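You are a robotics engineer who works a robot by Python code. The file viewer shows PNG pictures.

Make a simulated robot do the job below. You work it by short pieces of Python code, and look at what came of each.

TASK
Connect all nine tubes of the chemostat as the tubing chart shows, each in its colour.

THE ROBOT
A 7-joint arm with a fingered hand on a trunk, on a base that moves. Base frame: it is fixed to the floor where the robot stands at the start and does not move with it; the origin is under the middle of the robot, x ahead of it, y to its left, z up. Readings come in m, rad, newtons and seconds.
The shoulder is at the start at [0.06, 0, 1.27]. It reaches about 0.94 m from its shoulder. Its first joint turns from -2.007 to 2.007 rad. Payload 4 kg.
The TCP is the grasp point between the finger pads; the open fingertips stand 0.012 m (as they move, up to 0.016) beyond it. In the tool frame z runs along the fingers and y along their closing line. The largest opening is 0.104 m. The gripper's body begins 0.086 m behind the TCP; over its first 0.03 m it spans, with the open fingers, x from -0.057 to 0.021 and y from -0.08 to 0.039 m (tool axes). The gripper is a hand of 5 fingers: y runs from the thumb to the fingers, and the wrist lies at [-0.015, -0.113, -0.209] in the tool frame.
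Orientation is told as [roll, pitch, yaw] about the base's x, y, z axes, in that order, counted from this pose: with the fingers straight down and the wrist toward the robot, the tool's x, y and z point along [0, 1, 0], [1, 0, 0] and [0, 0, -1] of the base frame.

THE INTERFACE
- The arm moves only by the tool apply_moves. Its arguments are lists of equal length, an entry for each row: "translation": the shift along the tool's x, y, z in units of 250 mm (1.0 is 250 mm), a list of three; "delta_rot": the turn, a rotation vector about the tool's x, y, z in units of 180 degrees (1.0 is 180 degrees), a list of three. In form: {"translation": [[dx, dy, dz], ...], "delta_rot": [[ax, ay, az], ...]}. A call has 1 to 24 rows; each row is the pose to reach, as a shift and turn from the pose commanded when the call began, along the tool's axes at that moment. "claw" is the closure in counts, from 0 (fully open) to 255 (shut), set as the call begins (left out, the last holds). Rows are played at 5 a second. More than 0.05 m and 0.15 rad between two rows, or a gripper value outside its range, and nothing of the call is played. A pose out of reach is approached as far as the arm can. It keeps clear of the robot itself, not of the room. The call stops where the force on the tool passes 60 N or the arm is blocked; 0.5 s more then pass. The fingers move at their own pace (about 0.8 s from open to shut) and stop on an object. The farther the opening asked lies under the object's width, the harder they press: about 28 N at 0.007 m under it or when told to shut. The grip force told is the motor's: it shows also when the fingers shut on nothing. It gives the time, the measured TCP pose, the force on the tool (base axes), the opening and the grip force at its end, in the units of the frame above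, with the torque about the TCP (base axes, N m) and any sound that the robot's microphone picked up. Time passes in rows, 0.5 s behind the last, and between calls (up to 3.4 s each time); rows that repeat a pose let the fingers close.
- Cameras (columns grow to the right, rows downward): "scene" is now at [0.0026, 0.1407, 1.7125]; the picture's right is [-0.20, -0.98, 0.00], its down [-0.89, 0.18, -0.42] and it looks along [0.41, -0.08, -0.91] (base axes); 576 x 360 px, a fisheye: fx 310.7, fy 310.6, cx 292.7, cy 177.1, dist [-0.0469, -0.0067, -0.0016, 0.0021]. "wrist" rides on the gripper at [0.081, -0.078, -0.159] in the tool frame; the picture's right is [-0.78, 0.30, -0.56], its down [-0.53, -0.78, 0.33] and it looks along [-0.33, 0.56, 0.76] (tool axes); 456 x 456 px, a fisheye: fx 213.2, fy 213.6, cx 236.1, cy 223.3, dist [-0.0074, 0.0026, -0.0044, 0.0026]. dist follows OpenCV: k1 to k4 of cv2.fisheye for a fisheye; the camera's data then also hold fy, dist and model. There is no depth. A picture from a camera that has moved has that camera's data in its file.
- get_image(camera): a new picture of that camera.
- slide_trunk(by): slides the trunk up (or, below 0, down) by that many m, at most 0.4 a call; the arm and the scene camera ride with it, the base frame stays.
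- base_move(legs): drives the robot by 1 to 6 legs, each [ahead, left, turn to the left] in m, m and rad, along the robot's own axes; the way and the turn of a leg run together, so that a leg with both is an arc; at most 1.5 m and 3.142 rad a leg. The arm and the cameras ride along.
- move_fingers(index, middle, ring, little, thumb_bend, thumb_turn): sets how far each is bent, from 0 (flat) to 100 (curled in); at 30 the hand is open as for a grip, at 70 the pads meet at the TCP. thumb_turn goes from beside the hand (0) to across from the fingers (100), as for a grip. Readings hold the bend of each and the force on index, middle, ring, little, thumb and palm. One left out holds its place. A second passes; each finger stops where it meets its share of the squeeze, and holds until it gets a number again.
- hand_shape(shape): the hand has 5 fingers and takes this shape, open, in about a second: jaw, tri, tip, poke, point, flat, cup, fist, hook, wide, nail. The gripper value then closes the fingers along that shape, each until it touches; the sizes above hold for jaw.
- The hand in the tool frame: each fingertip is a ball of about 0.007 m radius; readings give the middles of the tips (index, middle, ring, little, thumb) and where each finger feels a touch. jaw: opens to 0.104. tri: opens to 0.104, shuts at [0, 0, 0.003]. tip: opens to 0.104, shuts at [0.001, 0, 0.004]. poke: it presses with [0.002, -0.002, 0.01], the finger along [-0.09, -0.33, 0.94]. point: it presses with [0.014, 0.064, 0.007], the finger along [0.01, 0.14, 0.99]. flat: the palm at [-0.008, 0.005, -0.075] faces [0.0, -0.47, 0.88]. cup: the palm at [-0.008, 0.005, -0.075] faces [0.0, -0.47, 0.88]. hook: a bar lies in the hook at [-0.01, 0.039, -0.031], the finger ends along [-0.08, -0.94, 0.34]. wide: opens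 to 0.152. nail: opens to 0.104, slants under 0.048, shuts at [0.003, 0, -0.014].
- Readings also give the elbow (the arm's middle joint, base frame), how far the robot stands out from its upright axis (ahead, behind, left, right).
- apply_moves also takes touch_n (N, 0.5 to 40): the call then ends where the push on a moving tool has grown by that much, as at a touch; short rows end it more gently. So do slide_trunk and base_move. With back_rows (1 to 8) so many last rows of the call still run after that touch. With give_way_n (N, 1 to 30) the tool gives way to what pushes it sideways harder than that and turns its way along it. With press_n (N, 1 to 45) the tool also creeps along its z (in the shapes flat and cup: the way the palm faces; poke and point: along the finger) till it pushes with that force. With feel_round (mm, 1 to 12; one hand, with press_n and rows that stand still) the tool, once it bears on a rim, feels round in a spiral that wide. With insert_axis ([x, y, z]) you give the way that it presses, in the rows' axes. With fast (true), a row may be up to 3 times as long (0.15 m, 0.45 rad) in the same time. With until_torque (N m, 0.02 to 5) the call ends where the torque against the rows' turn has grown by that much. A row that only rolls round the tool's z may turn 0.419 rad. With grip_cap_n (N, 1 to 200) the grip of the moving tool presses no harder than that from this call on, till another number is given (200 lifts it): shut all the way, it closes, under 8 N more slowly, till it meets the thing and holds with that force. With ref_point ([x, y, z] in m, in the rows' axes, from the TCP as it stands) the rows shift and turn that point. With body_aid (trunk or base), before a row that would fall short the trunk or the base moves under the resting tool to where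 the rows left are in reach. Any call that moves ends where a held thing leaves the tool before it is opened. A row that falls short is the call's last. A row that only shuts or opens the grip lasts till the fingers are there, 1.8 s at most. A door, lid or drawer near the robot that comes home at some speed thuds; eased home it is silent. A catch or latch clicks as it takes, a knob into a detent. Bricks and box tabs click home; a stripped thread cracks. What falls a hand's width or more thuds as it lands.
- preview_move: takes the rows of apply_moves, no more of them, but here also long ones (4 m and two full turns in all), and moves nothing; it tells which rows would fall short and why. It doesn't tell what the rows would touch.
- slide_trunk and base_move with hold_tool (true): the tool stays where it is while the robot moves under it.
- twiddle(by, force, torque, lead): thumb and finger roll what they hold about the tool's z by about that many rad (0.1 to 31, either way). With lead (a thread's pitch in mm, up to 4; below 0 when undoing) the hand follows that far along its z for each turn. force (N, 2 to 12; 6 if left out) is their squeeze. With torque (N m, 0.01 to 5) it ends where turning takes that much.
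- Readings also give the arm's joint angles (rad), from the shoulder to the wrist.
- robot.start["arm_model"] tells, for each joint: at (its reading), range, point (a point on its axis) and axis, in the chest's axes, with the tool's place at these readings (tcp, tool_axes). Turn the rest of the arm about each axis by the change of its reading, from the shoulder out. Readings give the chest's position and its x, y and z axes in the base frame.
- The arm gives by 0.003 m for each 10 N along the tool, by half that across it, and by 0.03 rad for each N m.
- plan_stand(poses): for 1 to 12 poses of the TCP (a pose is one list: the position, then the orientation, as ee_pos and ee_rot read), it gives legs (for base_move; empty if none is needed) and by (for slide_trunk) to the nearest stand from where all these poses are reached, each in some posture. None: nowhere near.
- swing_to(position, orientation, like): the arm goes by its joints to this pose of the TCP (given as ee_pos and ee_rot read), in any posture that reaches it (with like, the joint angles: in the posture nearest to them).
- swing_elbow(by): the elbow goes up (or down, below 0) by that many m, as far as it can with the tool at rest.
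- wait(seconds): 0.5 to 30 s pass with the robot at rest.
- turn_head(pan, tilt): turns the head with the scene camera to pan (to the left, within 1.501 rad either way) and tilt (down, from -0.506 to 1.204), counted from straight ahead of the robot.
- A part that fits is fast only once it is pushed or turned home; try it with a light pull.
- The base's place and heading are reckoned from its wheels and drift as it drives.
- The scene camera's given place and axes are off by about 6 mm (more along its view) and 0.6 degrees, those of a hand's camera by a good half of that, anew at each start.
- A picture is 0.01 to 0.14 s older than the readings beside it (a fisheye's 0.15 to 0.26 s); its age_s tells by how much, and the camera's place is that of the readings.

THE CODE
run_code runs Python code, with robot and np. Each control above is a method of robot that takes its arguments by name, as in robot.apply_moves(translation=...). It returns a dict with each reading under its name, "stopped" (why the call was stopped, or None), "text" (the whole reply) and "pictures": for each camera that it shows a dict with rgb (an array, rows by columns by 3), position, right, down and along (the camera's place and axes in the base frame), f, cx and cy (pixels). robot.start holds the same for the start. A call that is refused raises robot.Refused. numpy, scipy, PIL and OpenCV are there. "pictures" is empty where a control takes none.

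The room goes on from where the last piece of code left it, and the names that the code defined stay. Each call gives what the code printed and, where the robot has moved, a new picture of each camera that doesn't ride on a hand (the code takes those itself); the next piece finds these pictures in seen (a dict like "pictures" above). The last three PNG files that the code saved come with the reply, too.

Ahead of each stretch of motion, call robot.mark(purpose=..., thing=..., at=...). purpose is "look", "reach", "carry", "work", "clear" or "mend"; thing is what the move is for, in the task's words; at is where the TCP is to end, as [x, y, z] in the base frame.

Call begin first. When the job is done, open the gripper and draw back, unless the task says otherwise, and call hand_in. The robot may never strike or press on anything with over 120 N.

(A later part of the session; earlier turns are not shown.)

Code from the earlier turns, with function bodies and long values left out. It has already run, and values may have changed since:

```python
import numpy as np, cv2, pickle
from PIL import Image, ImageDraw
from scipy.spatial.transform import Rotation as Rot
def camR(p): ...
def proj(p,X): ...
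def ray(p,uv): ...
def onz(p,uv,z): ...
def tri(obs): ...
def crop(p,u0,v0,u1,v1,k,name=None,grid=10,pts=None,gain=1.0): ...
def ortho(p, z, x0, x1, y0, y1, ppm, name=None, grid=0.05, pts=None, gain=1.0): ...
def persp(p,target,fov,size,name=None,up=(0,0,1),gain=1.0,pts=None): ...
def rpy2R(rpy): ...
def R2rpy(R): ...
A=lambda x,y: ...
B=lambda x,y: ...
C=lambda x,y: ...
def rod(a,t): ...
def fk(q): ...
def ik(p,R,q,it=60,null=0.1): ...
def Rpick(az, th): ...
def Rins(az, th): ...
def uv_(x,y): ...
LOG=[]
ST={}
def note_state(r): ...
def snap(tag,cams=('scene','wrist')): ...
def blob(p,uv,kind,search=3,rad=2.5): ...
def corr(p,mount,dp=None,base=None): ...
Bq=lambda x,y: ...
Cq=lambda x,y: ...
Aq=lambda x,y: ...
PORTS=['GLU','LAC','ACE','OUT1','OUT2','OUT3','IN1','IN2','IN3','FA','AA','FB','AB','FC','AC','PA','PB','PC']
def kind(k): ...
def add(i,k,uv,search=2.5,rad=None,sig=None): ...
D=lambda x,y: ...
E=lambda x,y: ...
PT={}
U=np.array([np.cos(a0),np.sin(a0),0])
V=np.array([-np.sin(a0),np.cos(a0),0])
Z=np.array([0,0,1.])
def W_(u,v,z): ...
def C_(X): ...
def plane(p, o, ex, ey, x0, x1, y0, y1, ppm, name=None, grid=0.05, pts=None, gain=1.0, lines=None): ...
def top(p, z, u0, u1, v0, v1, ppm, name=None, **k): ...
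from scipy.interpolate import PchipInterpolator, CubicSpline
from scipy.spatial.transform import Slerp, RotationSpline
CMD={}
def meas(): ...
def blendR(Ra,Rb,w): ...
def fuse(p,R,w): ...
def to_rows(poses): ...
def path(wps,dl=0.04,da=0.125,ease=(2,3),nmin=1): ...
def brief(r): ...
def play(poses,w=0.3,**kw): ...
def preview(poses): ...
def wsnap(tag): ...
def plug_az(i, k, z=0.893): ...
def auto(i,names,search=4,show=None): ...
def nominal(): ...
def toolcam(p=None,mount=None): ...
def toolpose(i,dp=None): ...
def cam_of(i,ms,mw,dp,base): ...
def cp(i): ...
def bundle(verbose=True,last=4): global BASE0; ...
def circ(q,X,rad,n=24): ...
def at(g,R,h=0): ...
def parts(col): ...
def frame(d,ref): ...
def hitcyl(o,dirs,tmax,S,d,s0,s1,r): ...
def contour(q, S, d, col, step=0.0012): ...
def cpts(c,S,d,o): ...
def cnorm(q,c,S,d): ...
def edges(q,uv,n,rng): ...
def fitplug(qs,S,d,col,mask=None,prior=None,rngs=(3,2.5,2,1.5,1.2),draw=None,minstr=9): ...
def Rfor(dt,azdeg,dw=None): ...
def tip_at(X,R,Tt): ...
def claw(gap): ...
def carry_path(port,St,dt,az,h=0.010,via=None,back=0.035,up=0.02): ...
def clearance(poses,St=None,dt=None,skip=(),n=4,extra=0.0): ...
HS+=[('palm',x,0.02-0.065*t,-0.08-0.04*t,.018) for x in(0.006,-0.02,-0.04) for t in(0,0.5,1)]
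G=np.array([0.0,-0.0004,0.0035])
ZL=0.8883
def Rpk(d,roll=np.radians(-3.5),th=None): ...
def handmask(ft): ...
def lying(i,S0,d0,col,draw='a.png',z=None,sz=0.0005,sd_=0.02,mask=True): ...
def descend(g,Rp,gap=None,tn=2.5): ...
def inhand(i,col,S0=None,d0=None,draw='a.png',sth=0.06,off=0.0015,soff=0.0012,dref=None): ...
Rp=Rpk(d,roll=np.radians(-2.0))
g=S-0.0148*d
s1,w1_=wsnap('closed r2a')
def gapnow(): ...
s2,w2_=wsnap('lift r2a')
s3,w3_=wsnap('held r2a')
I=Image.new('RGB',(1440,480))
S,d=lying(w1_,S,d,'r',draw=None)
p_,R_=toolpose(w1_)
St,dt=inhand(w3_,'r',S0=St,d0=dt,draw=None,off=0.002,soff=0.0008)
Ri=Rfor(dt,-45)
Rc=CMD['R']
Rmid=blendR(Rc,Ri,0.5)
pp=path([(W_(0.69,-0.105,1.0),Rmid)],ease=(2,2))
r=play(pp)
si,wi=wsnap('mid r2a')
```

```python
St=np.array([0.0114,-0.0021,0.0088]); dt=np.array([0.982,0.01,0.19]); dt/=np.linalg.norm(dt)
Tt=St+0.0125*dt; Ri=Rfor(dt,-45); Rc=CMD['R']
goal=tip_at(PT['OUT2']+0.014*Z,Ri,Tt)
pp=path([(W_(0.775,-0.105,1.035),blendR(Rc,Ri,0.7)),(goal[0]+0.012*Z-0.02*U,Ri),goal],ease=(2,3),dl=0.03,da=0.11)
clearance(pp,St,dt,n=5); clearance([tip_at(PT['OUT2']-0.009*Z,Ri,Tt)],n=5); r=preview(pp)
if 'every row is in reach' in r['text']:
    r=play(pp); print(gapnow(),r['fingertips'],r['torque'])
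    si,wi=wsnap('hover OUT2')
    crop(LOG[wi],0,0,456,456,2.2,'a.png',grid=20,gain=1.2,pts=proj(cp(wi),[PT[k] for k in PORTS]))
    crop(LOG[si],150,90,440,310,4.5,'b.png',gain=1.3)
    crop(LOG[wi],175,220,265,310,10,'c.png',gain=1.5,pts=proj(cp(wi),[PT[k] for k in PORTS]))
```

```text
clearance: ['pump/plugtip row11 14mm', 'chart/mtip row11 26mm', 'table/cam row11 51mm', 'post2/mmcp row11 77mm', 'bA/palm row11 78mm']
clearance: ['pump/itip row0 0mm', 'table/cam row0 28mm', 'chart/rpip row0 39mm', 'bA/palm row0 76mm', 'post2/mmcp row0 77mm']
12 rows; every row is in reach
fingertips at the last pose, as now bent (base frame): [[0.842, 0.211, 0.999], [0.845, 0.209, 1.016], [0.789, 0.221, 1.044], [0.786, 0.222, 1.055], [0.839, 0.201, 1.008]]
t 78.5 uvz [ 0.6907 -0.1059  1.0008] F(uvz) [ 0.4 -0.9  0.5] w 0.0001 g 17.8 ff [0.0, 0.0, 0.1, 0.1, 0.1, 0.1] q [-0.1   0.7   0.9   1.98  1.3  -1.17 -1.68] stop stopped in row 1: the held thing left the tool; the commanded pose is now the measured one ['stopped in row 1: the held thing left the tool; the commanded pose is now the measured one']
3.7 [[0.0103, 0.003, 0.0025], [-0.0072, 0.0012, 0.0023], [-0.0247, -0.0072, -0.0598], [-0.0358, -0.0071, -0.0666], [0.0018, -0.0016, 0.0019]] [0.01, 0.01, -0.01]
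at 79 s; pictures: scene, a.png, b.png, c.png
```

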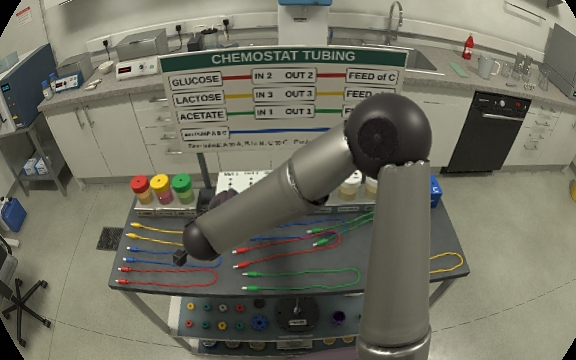

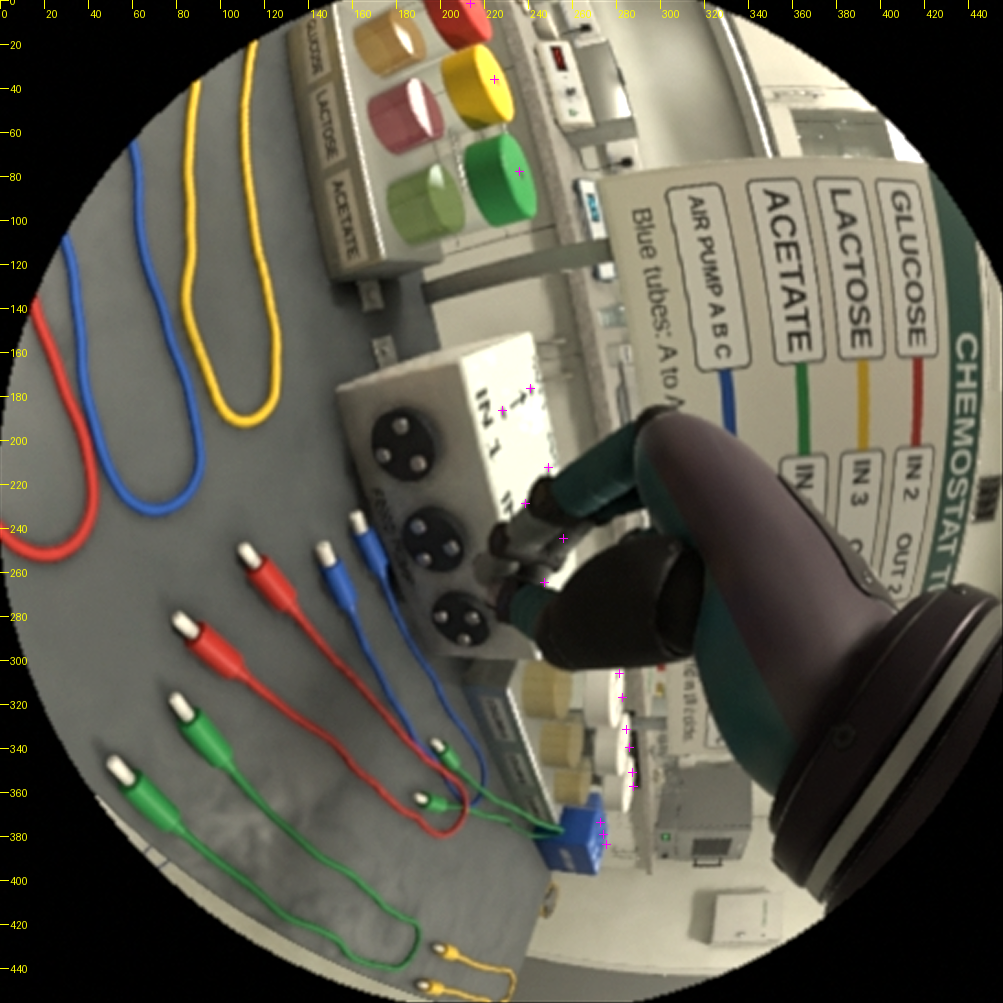

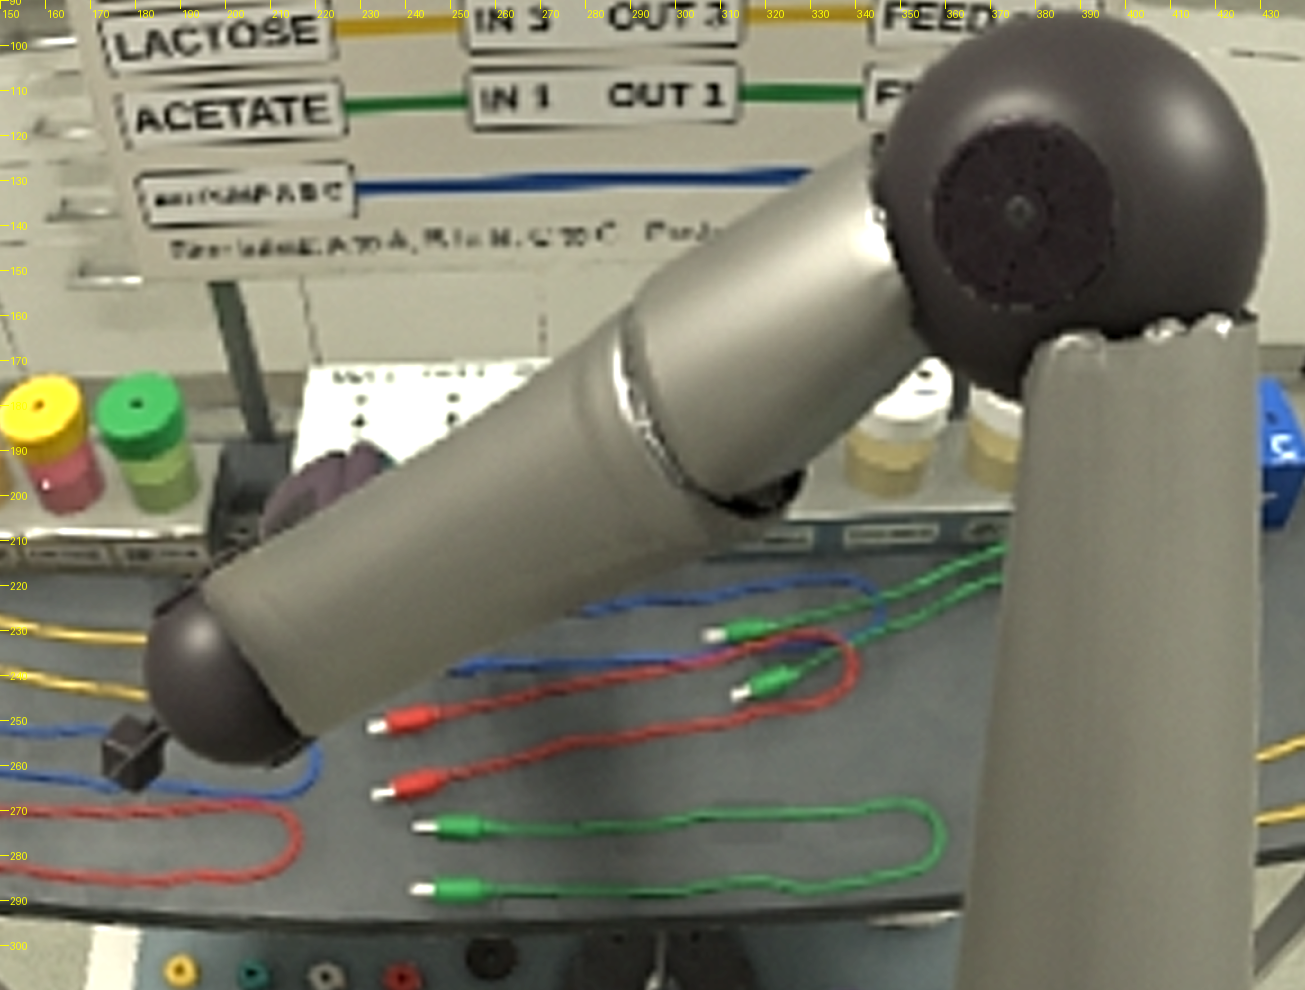

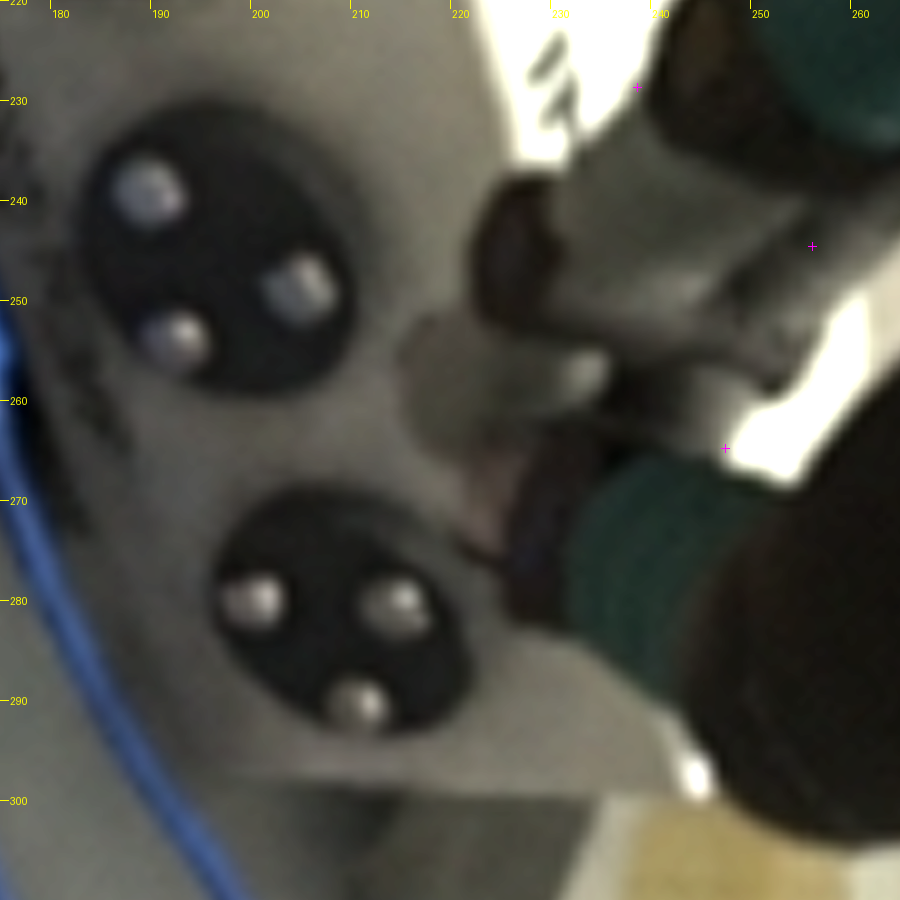

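```python
robot.mark(purpose='mend',thing='grip for the tube ends')
clearance([(CMD['p'],CMD['R'])],extra=0.05)
r=note_state(robot.hand_shape(shape='nail')); print(r['fingertips'],r['bend'],r['width'])
r=play([(CMD['p'],CMD['R'])]*4,claw=claw(0.011)); print(r['fingertips'],r['bend'],r['width'])
si,wi=wsnap('nail')
ft=np.array(r['fingertips']); tc=toolcam()
crop(LOG[wi],190,190,320,320,8,'a.png',gain=2.0,pts=proj(tc,ft))
ft[:,0]=0.003
plane(toolcam(LOG[wi]),np.array([0.003,0,0]),np.array([0,1.,0]),np.array([0,0,-1.]),-0.07,0.07,-0.024,0.10,7000,'b.png',grid=0.01,pts=ft[[0,4]],gain=2.0)
top(cp(si),0.886,0.52,0.82,-0.75,0.3,1350,'c.png',gain=1.2)
```

```text
clearance: ['pump/itip row0 29mm', 'table/ttip row0 99mm', 'bA/idip row0 130mm', 'brack/itip row0 138mm']
[[0.0023, 0.0553, 0.0042], [-0.0087, -0.0063, -0.0436], [-0.0251, -0.0076, -0.057], [-0.0363, -0.0086, -0.0635], [-0.0001, -0.0531, 0.0032]] [33.0, 92.0, 96.0, 97.0, 32.0, 98.0] 0.0956
t 82.1 uvz [ 0.6907 -0.1057  1.0007] F(uvz) [ 0.9 -0.6  0.1] w 0.0115 g 0.0 ff [0.0, 0.1, 0.0, 0.0, 0.0, 0.0] q [-0.1   0.7   0.9   1.98  1.3  -1.17 -1.68] stop None ['mean force: [0.01, 0.09, 0.06]']
   err mm [-0.   0.2 -0.1] mrad [0. 0. 0.]
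[[0.0028, 0.0129, -0.0146], [-0.0093, -0.0041, -0.0466], [-0.0251, -0.0067, -0.0561], [-0.0358, -0.0081, -0.0615], [0.0016, -0.0141, -0.0149]] [74.0, 93.0, 95.0, 96.0, 50.0, 100.0] 0.0115
at 82 s; pictures: scene, a.png, b.png, c.png
```

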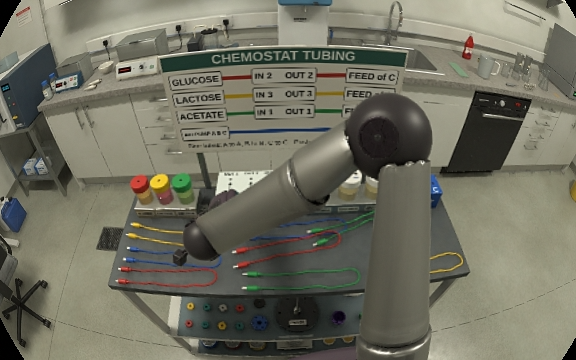

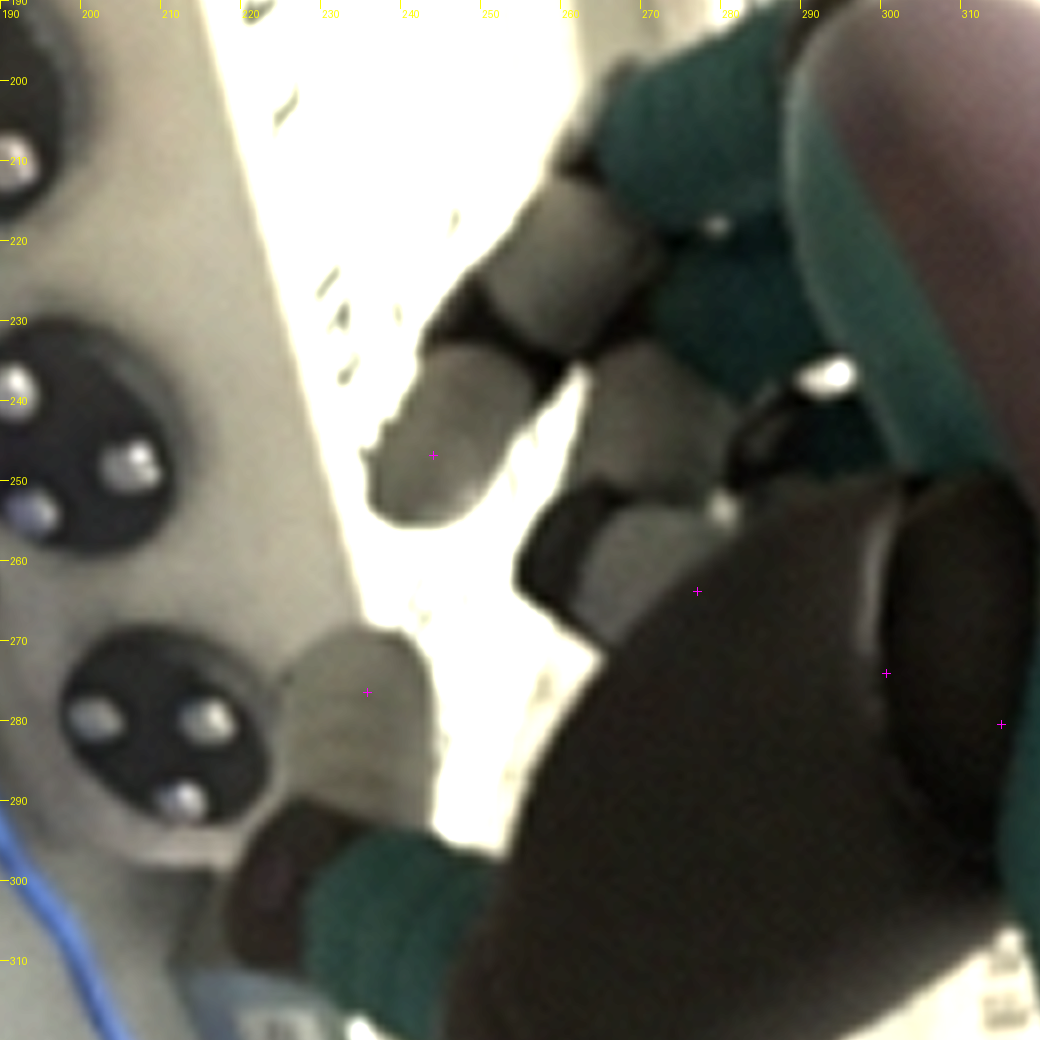

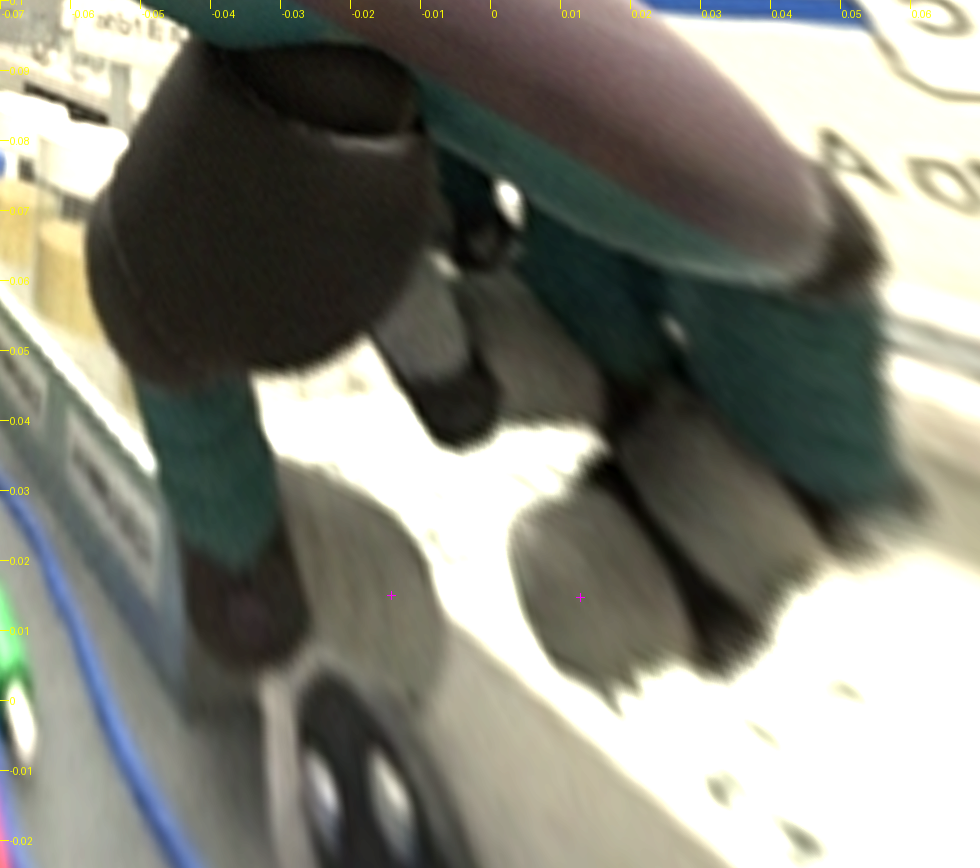

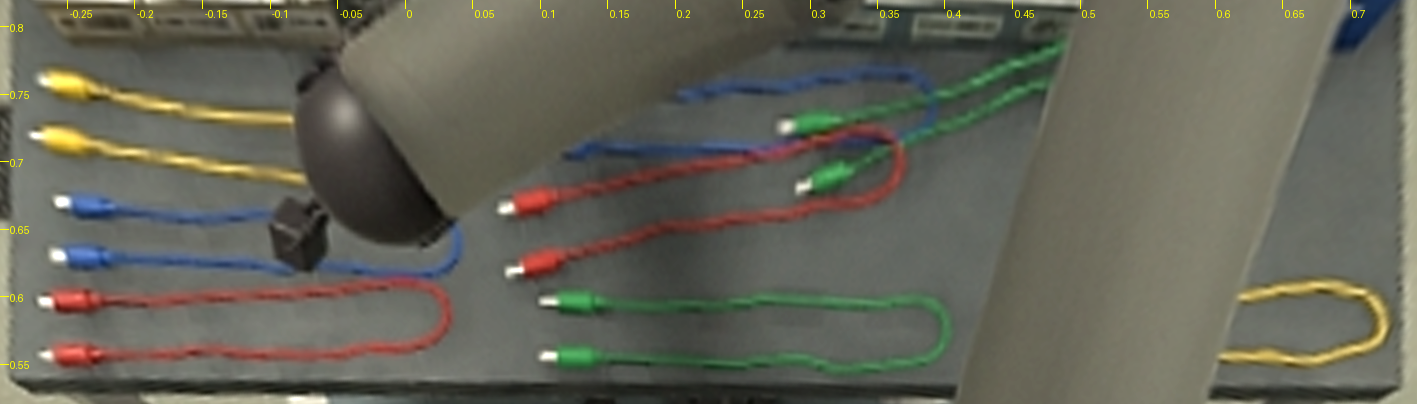

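```python
TH=np.radians(8); D0=np.array([np.cos(TH),0,np.sin(TH)]); NO=np.array([-np.sin(TH),0,np.cos(TH)])
GN=np.array([0.0022,-0.0005,-0.0140]); G=GN
a_=np.radians(101); d=np.cos(a_)*U+np.sin(a_)*V; S=W_(0.667,-0.082,ZL)
Rp=Rpk(d,roll=0.0); g=S-0.018*d; g[2]=0.892
robot.mark(purpose='mend',thing='red tube, first end',at=(g-Rp@G).tolist())
pp=path([at(g,Rp,0.025)]); r=preview(pp)
r=play(pp,claw=claw(0.023)); print(r['fingertips'],r['bend'])
si,wi=wsnap('hover r2a nail')
ft=np.array(r['fingertips'])
crop(LOG[wi],170,190,300,320,8,'b.png',gain=1.5,pts=proj(toolcam(),ft))
def handmask(ft):
    tc=toolcam(); ft=np.array(ft); ci,cm,ct=proj(tc,ft[[0,1,4]])
    def m(q,c,uv):
        if q['cam']!='wrist': return c[:,0]>-0.006
        k=(np.linalg.norm(uv-ci,axis=1)>9.5)&(np.linalg.norm(uv-cm,axis=1)>9.5)&(np.linalg.norm(uv-ct,axis=1)>11.5)
        rel=uv-ct; k&=~((rel[:,0]>(-12 if ft[4,2]<-0.006 else 0))&(rel[:,1]>-7)&(rel[:,1]<35)); k&=~((uv[:,0]>ci[0])&(uv[:,1]<ci[1]+2+0.6*(uv[:,0]-ci[0])))
        k&=~(uv[:,0]>251)
        return k
    return m
S,d=lying(wi,S,d,'r')
```

```text
9 rows; every row is in reach
fingertips at the last pose, as now bent (base frame): [[0.67, 0.163, 0.916], [0.664, 0.14, 0.947], [0.671, 0.124, 0.954], [0.677, 0.113, 0.958], [0.648, 0.147, 0.917]]
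t 84.5 uvz [ 0.6699 -0.0995  0.9025] F(uvz) [ 0.7  0.2 -0.3] w 0.023 g 0.2 ff [0.1, 0.0, 0.0, 0.1, 0.1, 0.0] q [ 0.26  0.92  0.98  2.06  1.08 -0.71 -1.14] stop None []
   err mm [-1.1  0.3 -0.3] mrad [ 3.1  3.2 -1. ]
[[0.0023, 0.0184, -0.0141], [-0.0093, -0.0041, -0.0466], [-0.0251, -0.0067, -0.0561], [-0.0358, -0.0081, -0.0615], [0.0026, -0.0192, -0.0151]] [72.0, 93.0, 95.0, 96.0, 50.0, 100.0]
lying S [ 0.6654 -0.0816  0.8877] az 103.3 el -1.1 cost 0.59
at 84 s; pictures: scene, b.png, a.png
```

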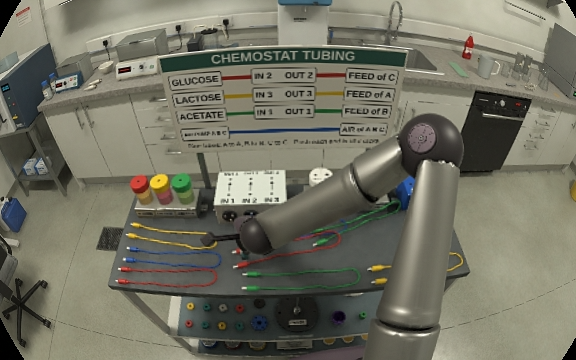

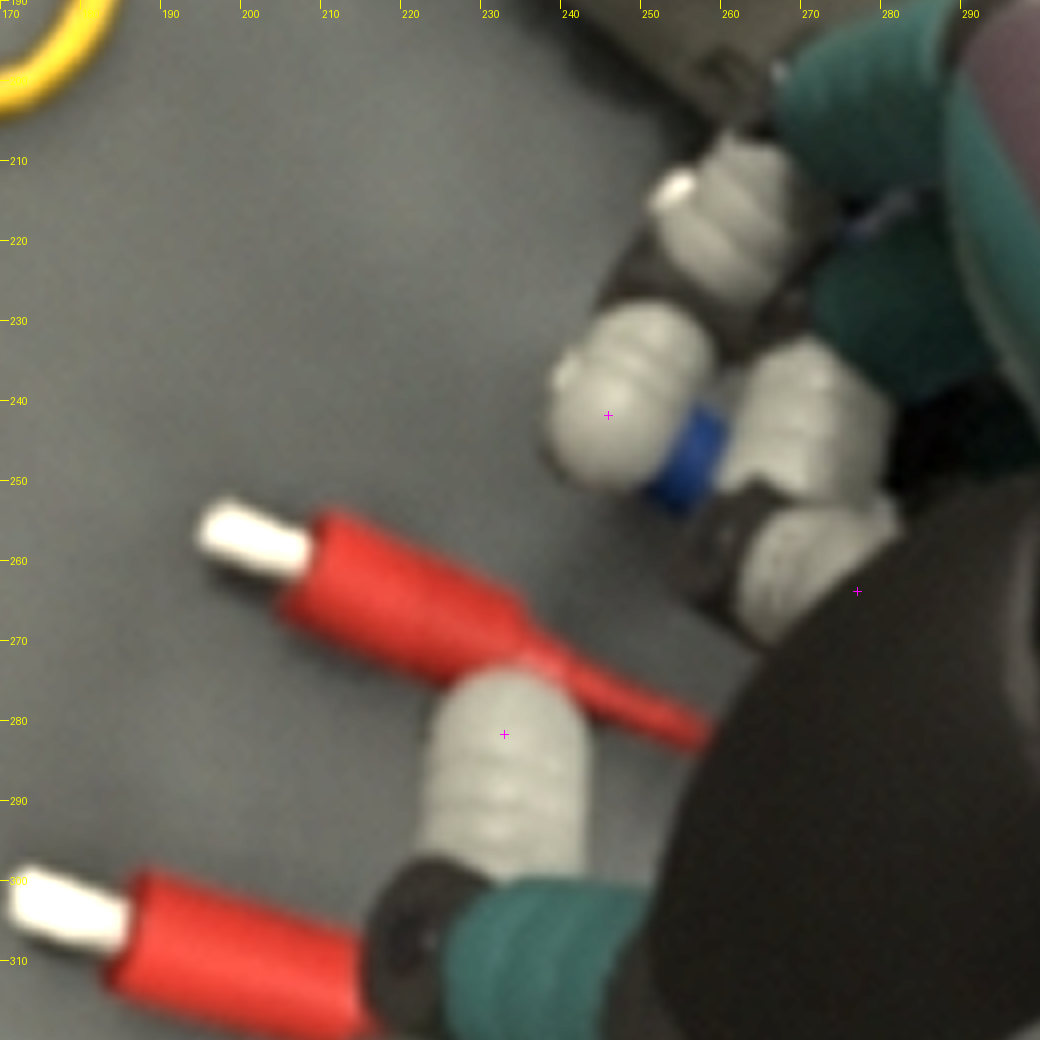

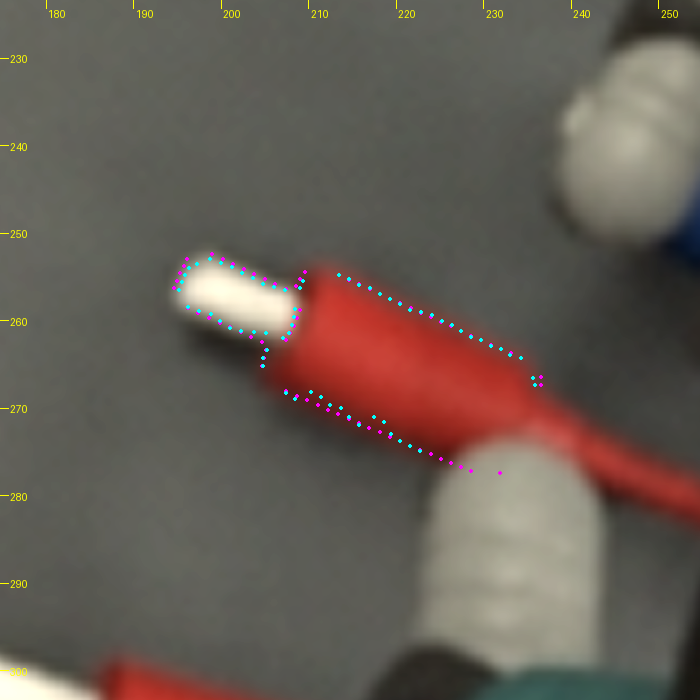

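```python
d[2]=0; d/=np.linalg.norm(d)
p_,R_=toolpose(wi); fuse(p_,R_,0.7)
Rp=Rpk(d,roll=np.radians(-1.0)); g=S-0.0165*d; g[2]=0.8915
r=descend(g,Rp,tn=2.0); print(r['fingertips'])
r=play([(CMD['p'],CMD['R'])]*6,claw=255,grip_cap_n=6,press_n=3); print(r['fingertips'],r['bend'])
p,R=meas(); print('pinch centre',C_(p+R@G))
s1,w1_=wsnap('closed r2a nail')
crop(LOG[w1_],190,215,290,315,9,'a.png',gain=1.5,pts=proj(toolcam(),np.array(r['fingertips'])))
```

```text
t 86.3 uvz [ 0.6703 -0.0966  0.8839] F(uvz) [-0.6 -0.4  0.7] w 0.023 g 0.0 ff [0.1, 0.0, 0.0, 0.0, 0.8, 0.1] q [ 0.24  0.97  0.95  2.06  0.96 -0.72 -1.1 ] stop stopped in row 6: the force on the tool changed by as much as was asked; the commanded pose now lies on the row's line, as far along as the tool got ['touch: [-, -, -, -, [-0.0009, -0.0416, -0.0104]]', "stopped in row 6: the force on the tool changed by as much as was asked; the commanded pose now lies on the row's line, as far along as the tool got"]
pinch centre [ 0.6695 -0.0965  0.8981] off goal mm [0.3 1.1 6.6]
[[0.0023, 0.0184, -0.0141], [-0.0093, -0.0041, -0.0466], [-0.0251, -0.0067, -0.0561], [-0.0358, -0.0081, -0.0615], [0.0038, -0.0202, -0.0155]]
t 88.4 uvz [ 0.6693 -0.0983  0.8833] F(uvz) [-1.6 -0.8  5.2] w 0.001 g 4.9 ff [3.0, 0.0, 0.1, 0.1, 4.5, 0.1] q [ 0.24  0.97  0.95  2.06  0.96 -0.72 -1.1 ] stop None ['mean force: [-0.33, -0.36, 3.27]', 'touch: [[0.0039, 0.0009, -0.0112], -, -, -, [0.0005, -0.0023, -0.0102]]']
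[[0.0052, 0.0031, -0.0148], [-0.0096, -0.0028, -0.0556], [-0.0247, -0.0056, -0.0627], [-0.0361, -0.0072, -0.0686], [0.0023, -0.0104, -0.0169]] [77.0, 98.0, 100.0, 100.0, 100.0, 100.0]
pinch centre [ 0.6685 -0.0983  0.8975]
at 88 s; pictures: scene, a.png
```

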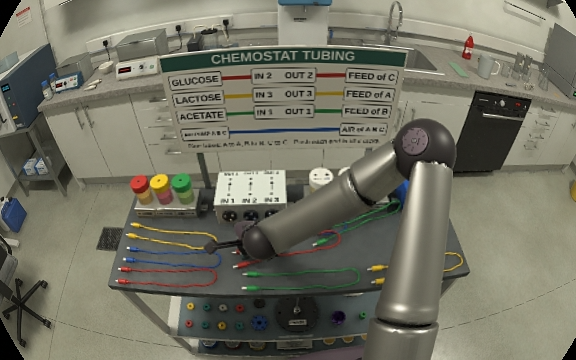

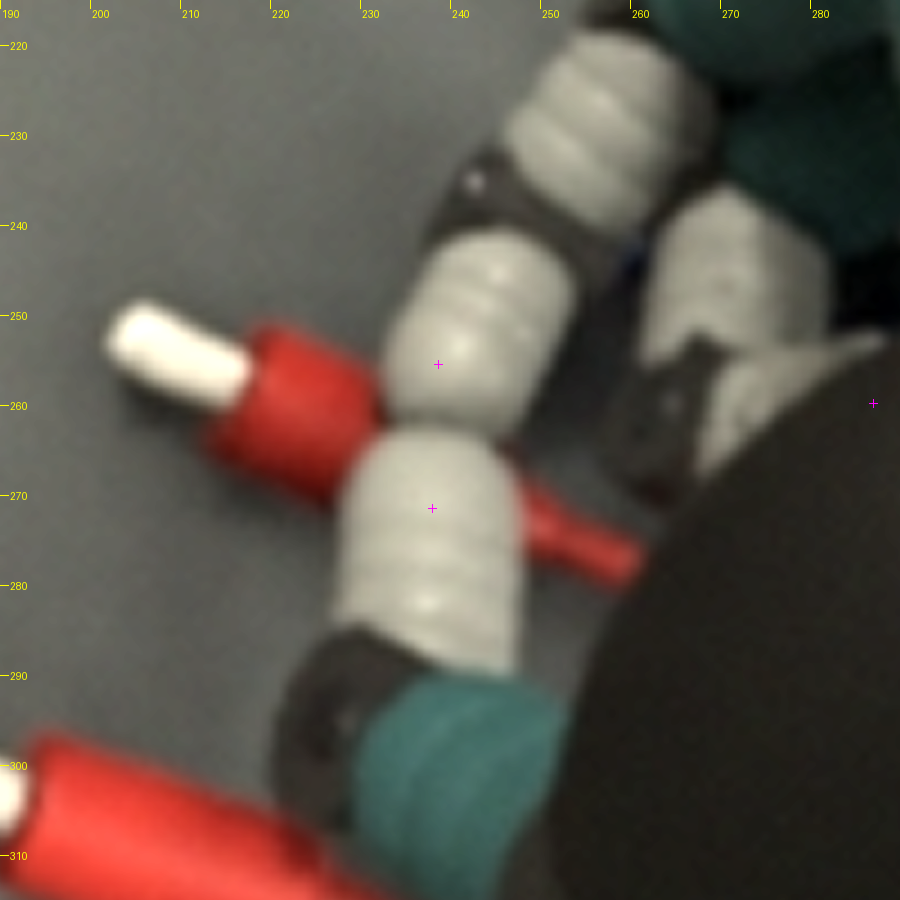

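```python
r=play(path([(CMD['p']+0.04*Z,CMD['R'])],dl=0.015,ease=(2,1)),claw=claw(0.023))
r=note_state(robot.hand_shape(shape='tri'))
TH=np.radians(5); D0=np.array([np.cos(TH),0,np.sin(TH)]); NO=np.array([-np.sin(TH),0,np.cos(TH)])
G=np.array([0.0,-0.0004,0.0035]); SG=0.0148
ROLL=np.radians(-1.0)
Rp=Rpk(d,roll=ROLL); g=S-SG*d; g[2]=0.8895
r=play([at(g,Rp,0.028),at(g,Rp,0.026),at(g,Rp,0.024),at(g,Rp,0.022)],claw=claw(0.019),grip_cap_n=6); print(r['fingertips'])
si,wi=wsnap('hover r2a tri')
S,d=lying(wi,S,d,'r')
top(cp(wi),0.888,0.58,0.74,-0.19,-0.03,6000,'b.png',grid=0.01,gain=1.3)
```

```text
t 90.0 uvz [ 0.6702 -0.0978  0.9226] F(uvz) [0.2 0.2 0.4] w 0.0234 g 0.2 ff [0.1, 0.0, 0.0, 0.0, 0.1, 0.0] q [ 0.26  0.84  0.99  2.07  1.13 -0.66 -1.19] stop None []
   err mm [ 1.   0.6 -0.7] mrad [ 0.  0. -0.]
t 92.4 uvz [ 0.6705 -0.0954  0.9141] F(uvz) [-0.3 -0.1  0.1] w 0.028 g 0.0 ff [0.0, 0.0, 0.0, 0.0, 0.0, 0.1] q [ 0.21  0.85  0.96  2.05  1.14 -0.7  -1.21] stop None []
   err mm [ 1.4  0.8 -0.9] mrad [ 3.5  6.7 -0.8]
[[0.0083, 0.0205, 0.0041], [-0.0091, 0.0209, 0.0047], [-0.0256, -0.0068, -0.0558], [-0.036, -0.0082, -0.0624], [0.0, -0.0215, 0.0029]]
lying S [ 0.6641 -0.0812  0.8879] az 105.0 el -0.2 cost 0.62
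at 93 s; pictures: scene, a.png, b.png
```

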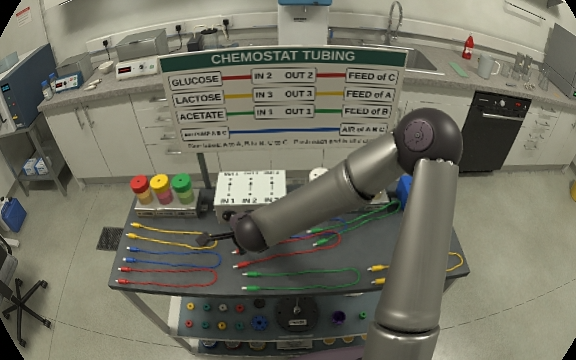

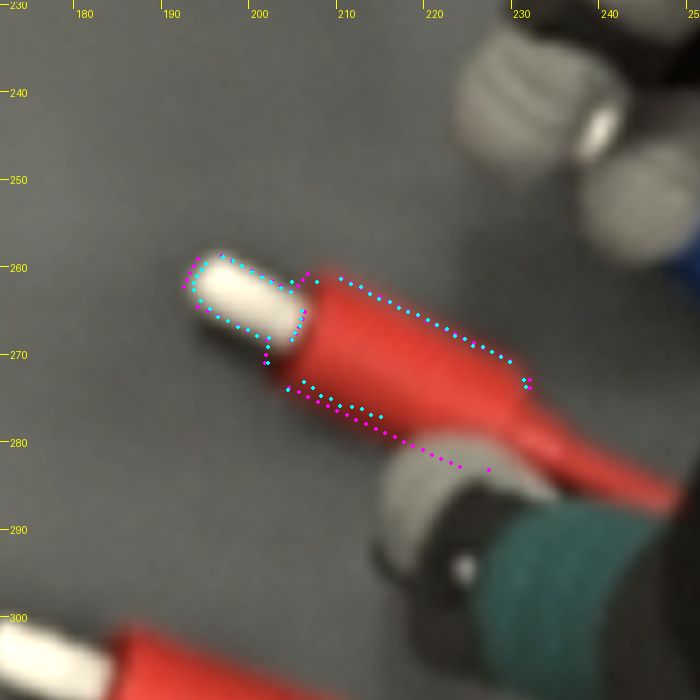

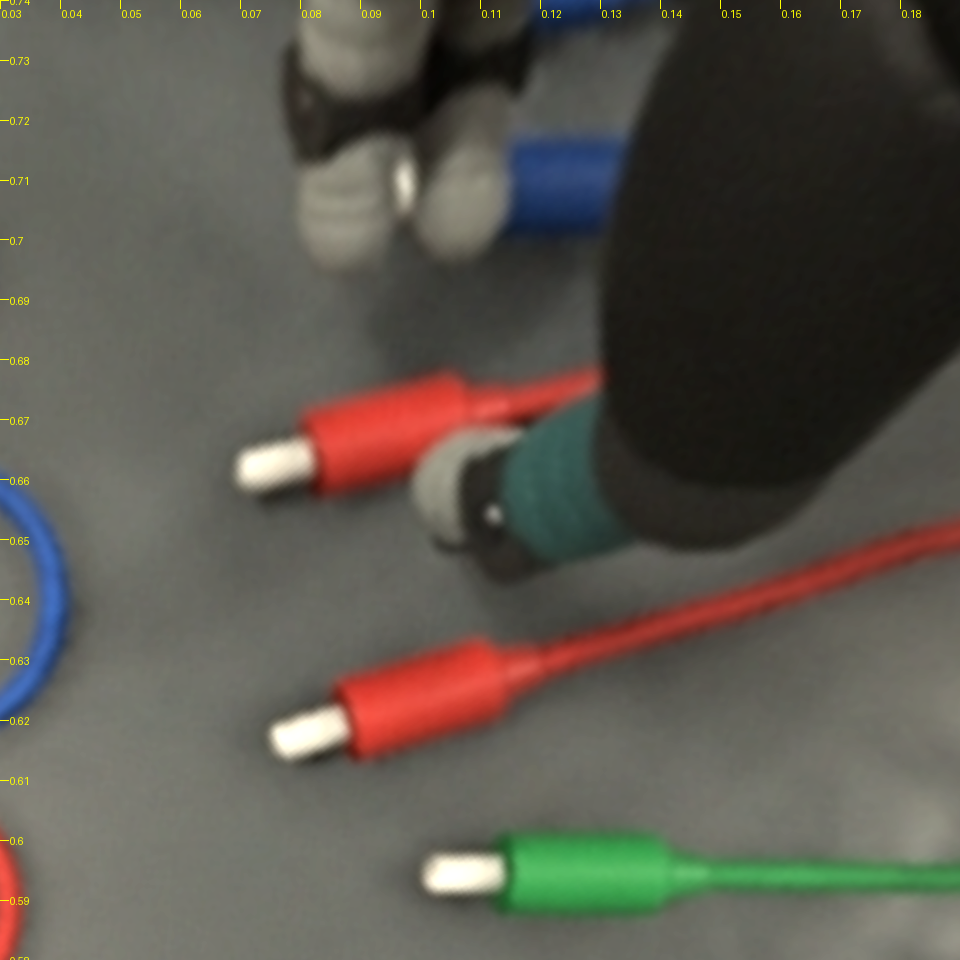

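```python
d[2]=0; d/=np.linalg.norm(d)
p_,R_=toolpose(wi); fuse(p_,R_,0.7)
Rp=Rpk(d,roll=ROLL); g=S-SG*d; g[2]=0.8885
r=descend(g,Rp,tn=2.5); print(r['fingertips'])
r=play([(CMD['p'],CMD['R'])]*5,claw=255,grip_cap_n=8,press_n=4); print(gapnow(),r['fingertips'],r['bend'])
p,R=meas(); print('pinch centre',C_(p+R@G))
s1,w1_=wsnap('closed r2a tri')
crop(LOG[w1_],180,215,280,315,9,'a.png',gain=1.5,pts=proj(toolcam(),np.array(r['fingertips'])))
```

```text
t 95.3 uvz [ 0.6693 -0.0956  0.8921] F(uvz) [-0.6 -0.3  1.6] w 0.0203 g 0.1 ff [0.1, 1.3, 0.0, 0.0, 0.0, 0.1] q [ 0.21  0.92  0.94  2.05  1.03 -0.71 -1.17] stop stopped in row 10: the force on the tool changed by as much as was asked; the commanded pose now lies on the row's line, as far along as the tool got ['touch: [-, [-0.0132, 0.0144, 0.0122], -, -, -]', "stopped in row 10: the force on the tool changed by as much as was asked; the commanded pose now lies on the row's line, as far along as the tool got"]
pinch centre [ 0.6689 -0.0953  0.8886] off goal mm [0.9 0.1 0.1]
[[0.0092, 0.0172, 0.0037], [-0.0093, 0.0161, 0.0041], [-0.0248, -0.0068, -0.0545], [-0.036, -0.0082, -0.0624], [0.0007, -0.0181, 0.0032]]
t 97.7 uvz [ 0.6687 -0.0956  0.8919] F(uvz) [ 0.3 -0.3  3.8] w 0.0091 g 8.2 ff [3.6, 5.7, 0.0, 0.1, 7.4, 0.0] q [ 0.21  0.92  0.94  2.05  1.03 -0.71 -1.17] stop None ['mean force: [0.59, 0.52, 3.42]', 'touch: [[0.0095, 0.0063, 0.0045], [-0.0097, 0.0059, 0.006], -, -, [-0.0002, -0.0084, 0.0038]]']
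23.5 [[0.0086, 0.0113, 0.004], [-0.0091, 0.0093, 0.0045], [-0.025, -0.0054, -0.0655], [-0.0371, -0.0066, -0.0698], [-0.0005, -0.0132, 0.003]] [67.0, 68.0, 100.0, 100.0, 66.0, 100.0]
pinch centre [ 0.6683 -0.0954  0.8884]
at 98 s; pictures: scene, a.png
```

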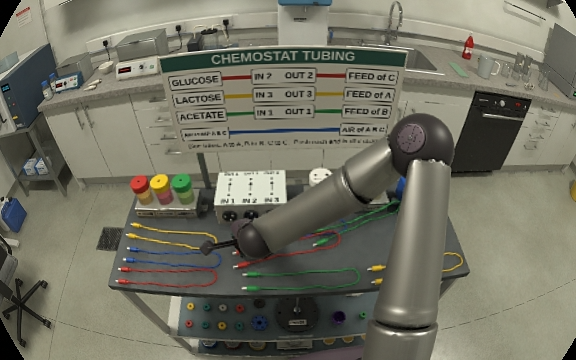

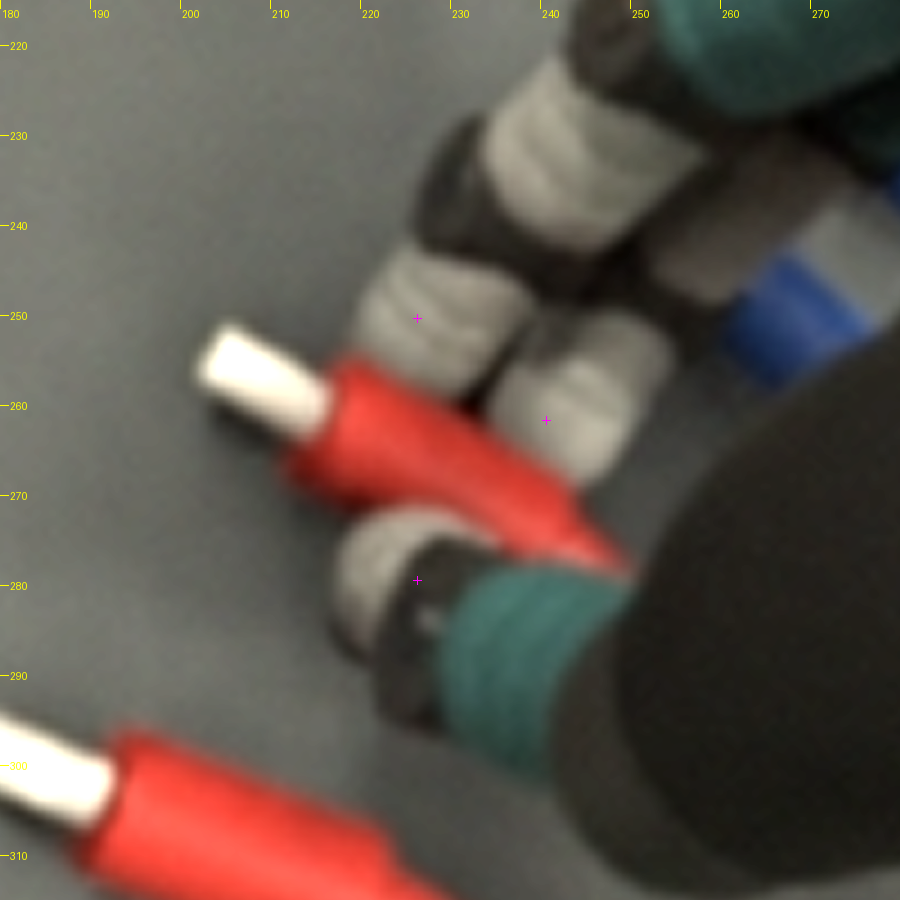

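```python
def sm(x): x=np.clip(x,0,1); return x*x*(3-2*x)
def resample(Pd,Rd,dl=0.04,da=0.13,ease=(2,3)):
    d=np.maximum(np.linalg.norm(np.diff(Pd,axis=0),axis=1)/dl,(Rd[1:]*Rd[:-1].inv()).magnitude()/da)
    c=np.r_[0,np.cumsum(d+1e-9)]; L=c[-1]; ss=np.arange(len(Pd),dtype=float)
    for n in range(1,200):
        w=np.array([min(1,(i+1)/(ease[0]+1),(n-i)/(ease[1]+1)) for i in range(n)])
        if w.sum()>=L: break
    t=np.clip(np.interp(np.cumsum(w)/w.sum()*L,c,ss),0,ss[-1]); sl=Slerp(ss,Rd)
    return [(np.array([np.interp(x,ss,Pd[:,k]) for k in range(3)]),sl(x).as_matrix()) for x in t]
def carry(port,St,dt,az,via,h=0.012,tw=(0.05,0.6),pt=(0.2,0.92),dl=0.04,da=0.13,LT=0.0125):
    # via: list of (s,u,v,z) for the TCP
    Tt=St+LT*dt; Ri=Rfor(dt,az); goal=tip_at(PT[port]+h*Z,Ri,Tt); Rc=CMD['R']; dw=Rc@dt
    ax=np.cross(dw,-Z); ang=np.arctan2(np.linalg.norm(ax),dw@-Z); ax/=np.linalg.norm(ax)
    Rt=Rot.from_rotvec(-ang*ax).as_matrix()@Ri@Rc.T; rv=Rot.from_matrix(Rt).as_rotvec()
    s=np.linspace(0,1,300)
    Rd=Rot.from_rotvec(np.outer(ang*sm((s-pt[0])/(pt[1]-pt[0])),ax))*Rot.from_rotvec(np.outer(sm((s-tw[0])/(tw[1]-tw[0])),rv))*Rot.from_matrix(Rc)
    K=np.array([C_(CMD['p'])]+[w[1:] for w in via]+[C_(goal[0])]); Pc=PchipInterpolator([0]+[w[0] for w in via]+[1],K)(s)
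    print('pitch %.0f twist %.0f'%(np.degrees(ang),np.degrees(rv@dw)))
    return resample(Pc[:,0:1]*U+Pc[:,1:2]*V+Pc[:,2:3]*Z,Rd,dl,da)
HS[0:3]=[('itip',0.0086,0.0100,0.004,.0072),('idip',0.009,0.025,-0.008,.0088),('ipip',0.009,0.029,-0.03,.01)]
HS[11:13]=[('mtip',-0.0088,0.010,0.004,.0072),('mdip',-0.009,0.025,-0.008,.0088)]
HS[5]=('ttip',0,-0.0125,0.003,.008)
HN=[h[0] for h in HS]; HP=np.array([h[1:4] for h in HS]); HR=np.array([h[4] for h in HS])
r=play([(CMD['p'],CMD['R'])]*3,grip_cap_n=20,press_n=4); print(gapnow(),r['fingertips'])
s1,w1_=wsnap('firm r2a tri')
S,d=lying(w1_,S,d,'r',draw=None); p_,R_=toolpose(w1_); fuse(p_,R_,0.5)
St=(S-p_)@R_; dt=d@R_; print('from table',St,dt,blob(LOG[w1_],(209,258),'white',6,8))
pp=carry('OUT2',St,dt,-5,via=[(0.15,0.670,-0.096,0.935),(0.45,0.70,-0.10,1.015),(0.8,0.80,-0.115,1.03)])
cl=clearance(pp[2:],St,dt,n=5); r=preview(pp)
```

```text
t 98.6 uvz [ 0.6679 -0.0949  0.892 ] F(uvz) [0.3 0.8 1.8] w 0.0075 g 20.5 ff [9.5, 10.7, 0.0, 0.1, 19.4, 0.1] q [ 0.21  0.92  0.94  2.05  1.03 -0.71 -1.17] stop None ['mean force: [0.08, 0.48, 4.15]', 'touch: [[0.0082, 0.0057, 0.0054], [-0.0096, 0.0072, 0.0035], -, -, [-0.0004, -0.0067, 0.0032]]']
21.5 [[0.0074, 0.0104, 0.0034], [-0.0102, 0.0098, 0.0036], [-0.025, -0.0043, -0.0655], [-0.0371, -0.0059, -0.0711], [0.0001, -0.0114, 0.0016]]
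lying S [ 0.662  -0.0818  0.8878] az 103.0 el -0.9 cost 0.37
from table [ 0.0135 -0.0019  0.0056] [0.9939 0.0373 0.1033] (array([209.8851, 257.1676]), np.float64(122.0))
pitch 89 twist -71
clearance: ['pump/plugtip row19 12mm', 'chart/mtip row19 33mm', 'table/cam row19 37mm', 'post2/mdip row19 108mm', 'vrack/cam row19 121mm']
22 rows; every row is in reach
fingertips at the last pose, as now bent (base frame): [[0.84, 0.214, 0.998], [0.841, 0.215, 1.016], [0.78, 0.183, 1.038], [0.777, 0.18, 1.051], [0.845, 0.193, 1.007]]
at 99 s; pictures: scene
```

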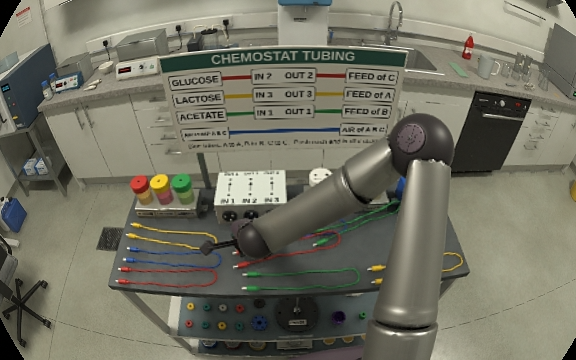

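```python
robot.mark(purpose='carry',thing='red tube end to OUT 2',at=(PT['OUT2']+0.014*Z).tolist())
r=play(pp); print(gapnow(),r['fingertips'],r['torque'])
si,wi=wsnap('hover OUT2')
crop(LOG[wi],0,0,456,456,2.2,'a.png',grid=20,gain=1.2,pts=proj(cp(wi),[PT[k] for k in PORTS]))
crop(LOG[si],150,90,440,310,4.5,'b.png',gain=1.3)
tc=toolcam()
crop(LOG[wi],175,220,265,310,10,'c.png',gain=1.5,pts=np.vstack([proj(cp(wi),[PT[k] for k in PORTS]),proj(tc,[St,St+0.0125*dt,St-0.026*dt])]))
```

```text
t 101.5 uvz [ 0.704  -0.1008  1.0157] F(uvz) [-0.6 -0.8 -0.5] w 0.0001 g 13.6 ff [0.0, 0.0, 0.0, 0.1, 0.0, 0.0] q [-0.02  0.92  0.62  2.28 -0.02 -1.62 -1.  ] stop stopped in row 13: the held thing left the tool; the commanded pose is now the measured one ['stopped in row 13: the held thing left the tool; the commanded pose is now the measured one']
10.8 [[0.0085, 0.0053, 0.0038], [-0.009, 0.005, 0.0039], [-0.0252, -0.0068, -0.0563], [-0.0354, -0.0086, -0.0618], [0.0002, -0.0057, 0.0026]] [0.0, -0.02, 0.01]
at 102 s; pictures: scene, a.png, b.png, c.png
```

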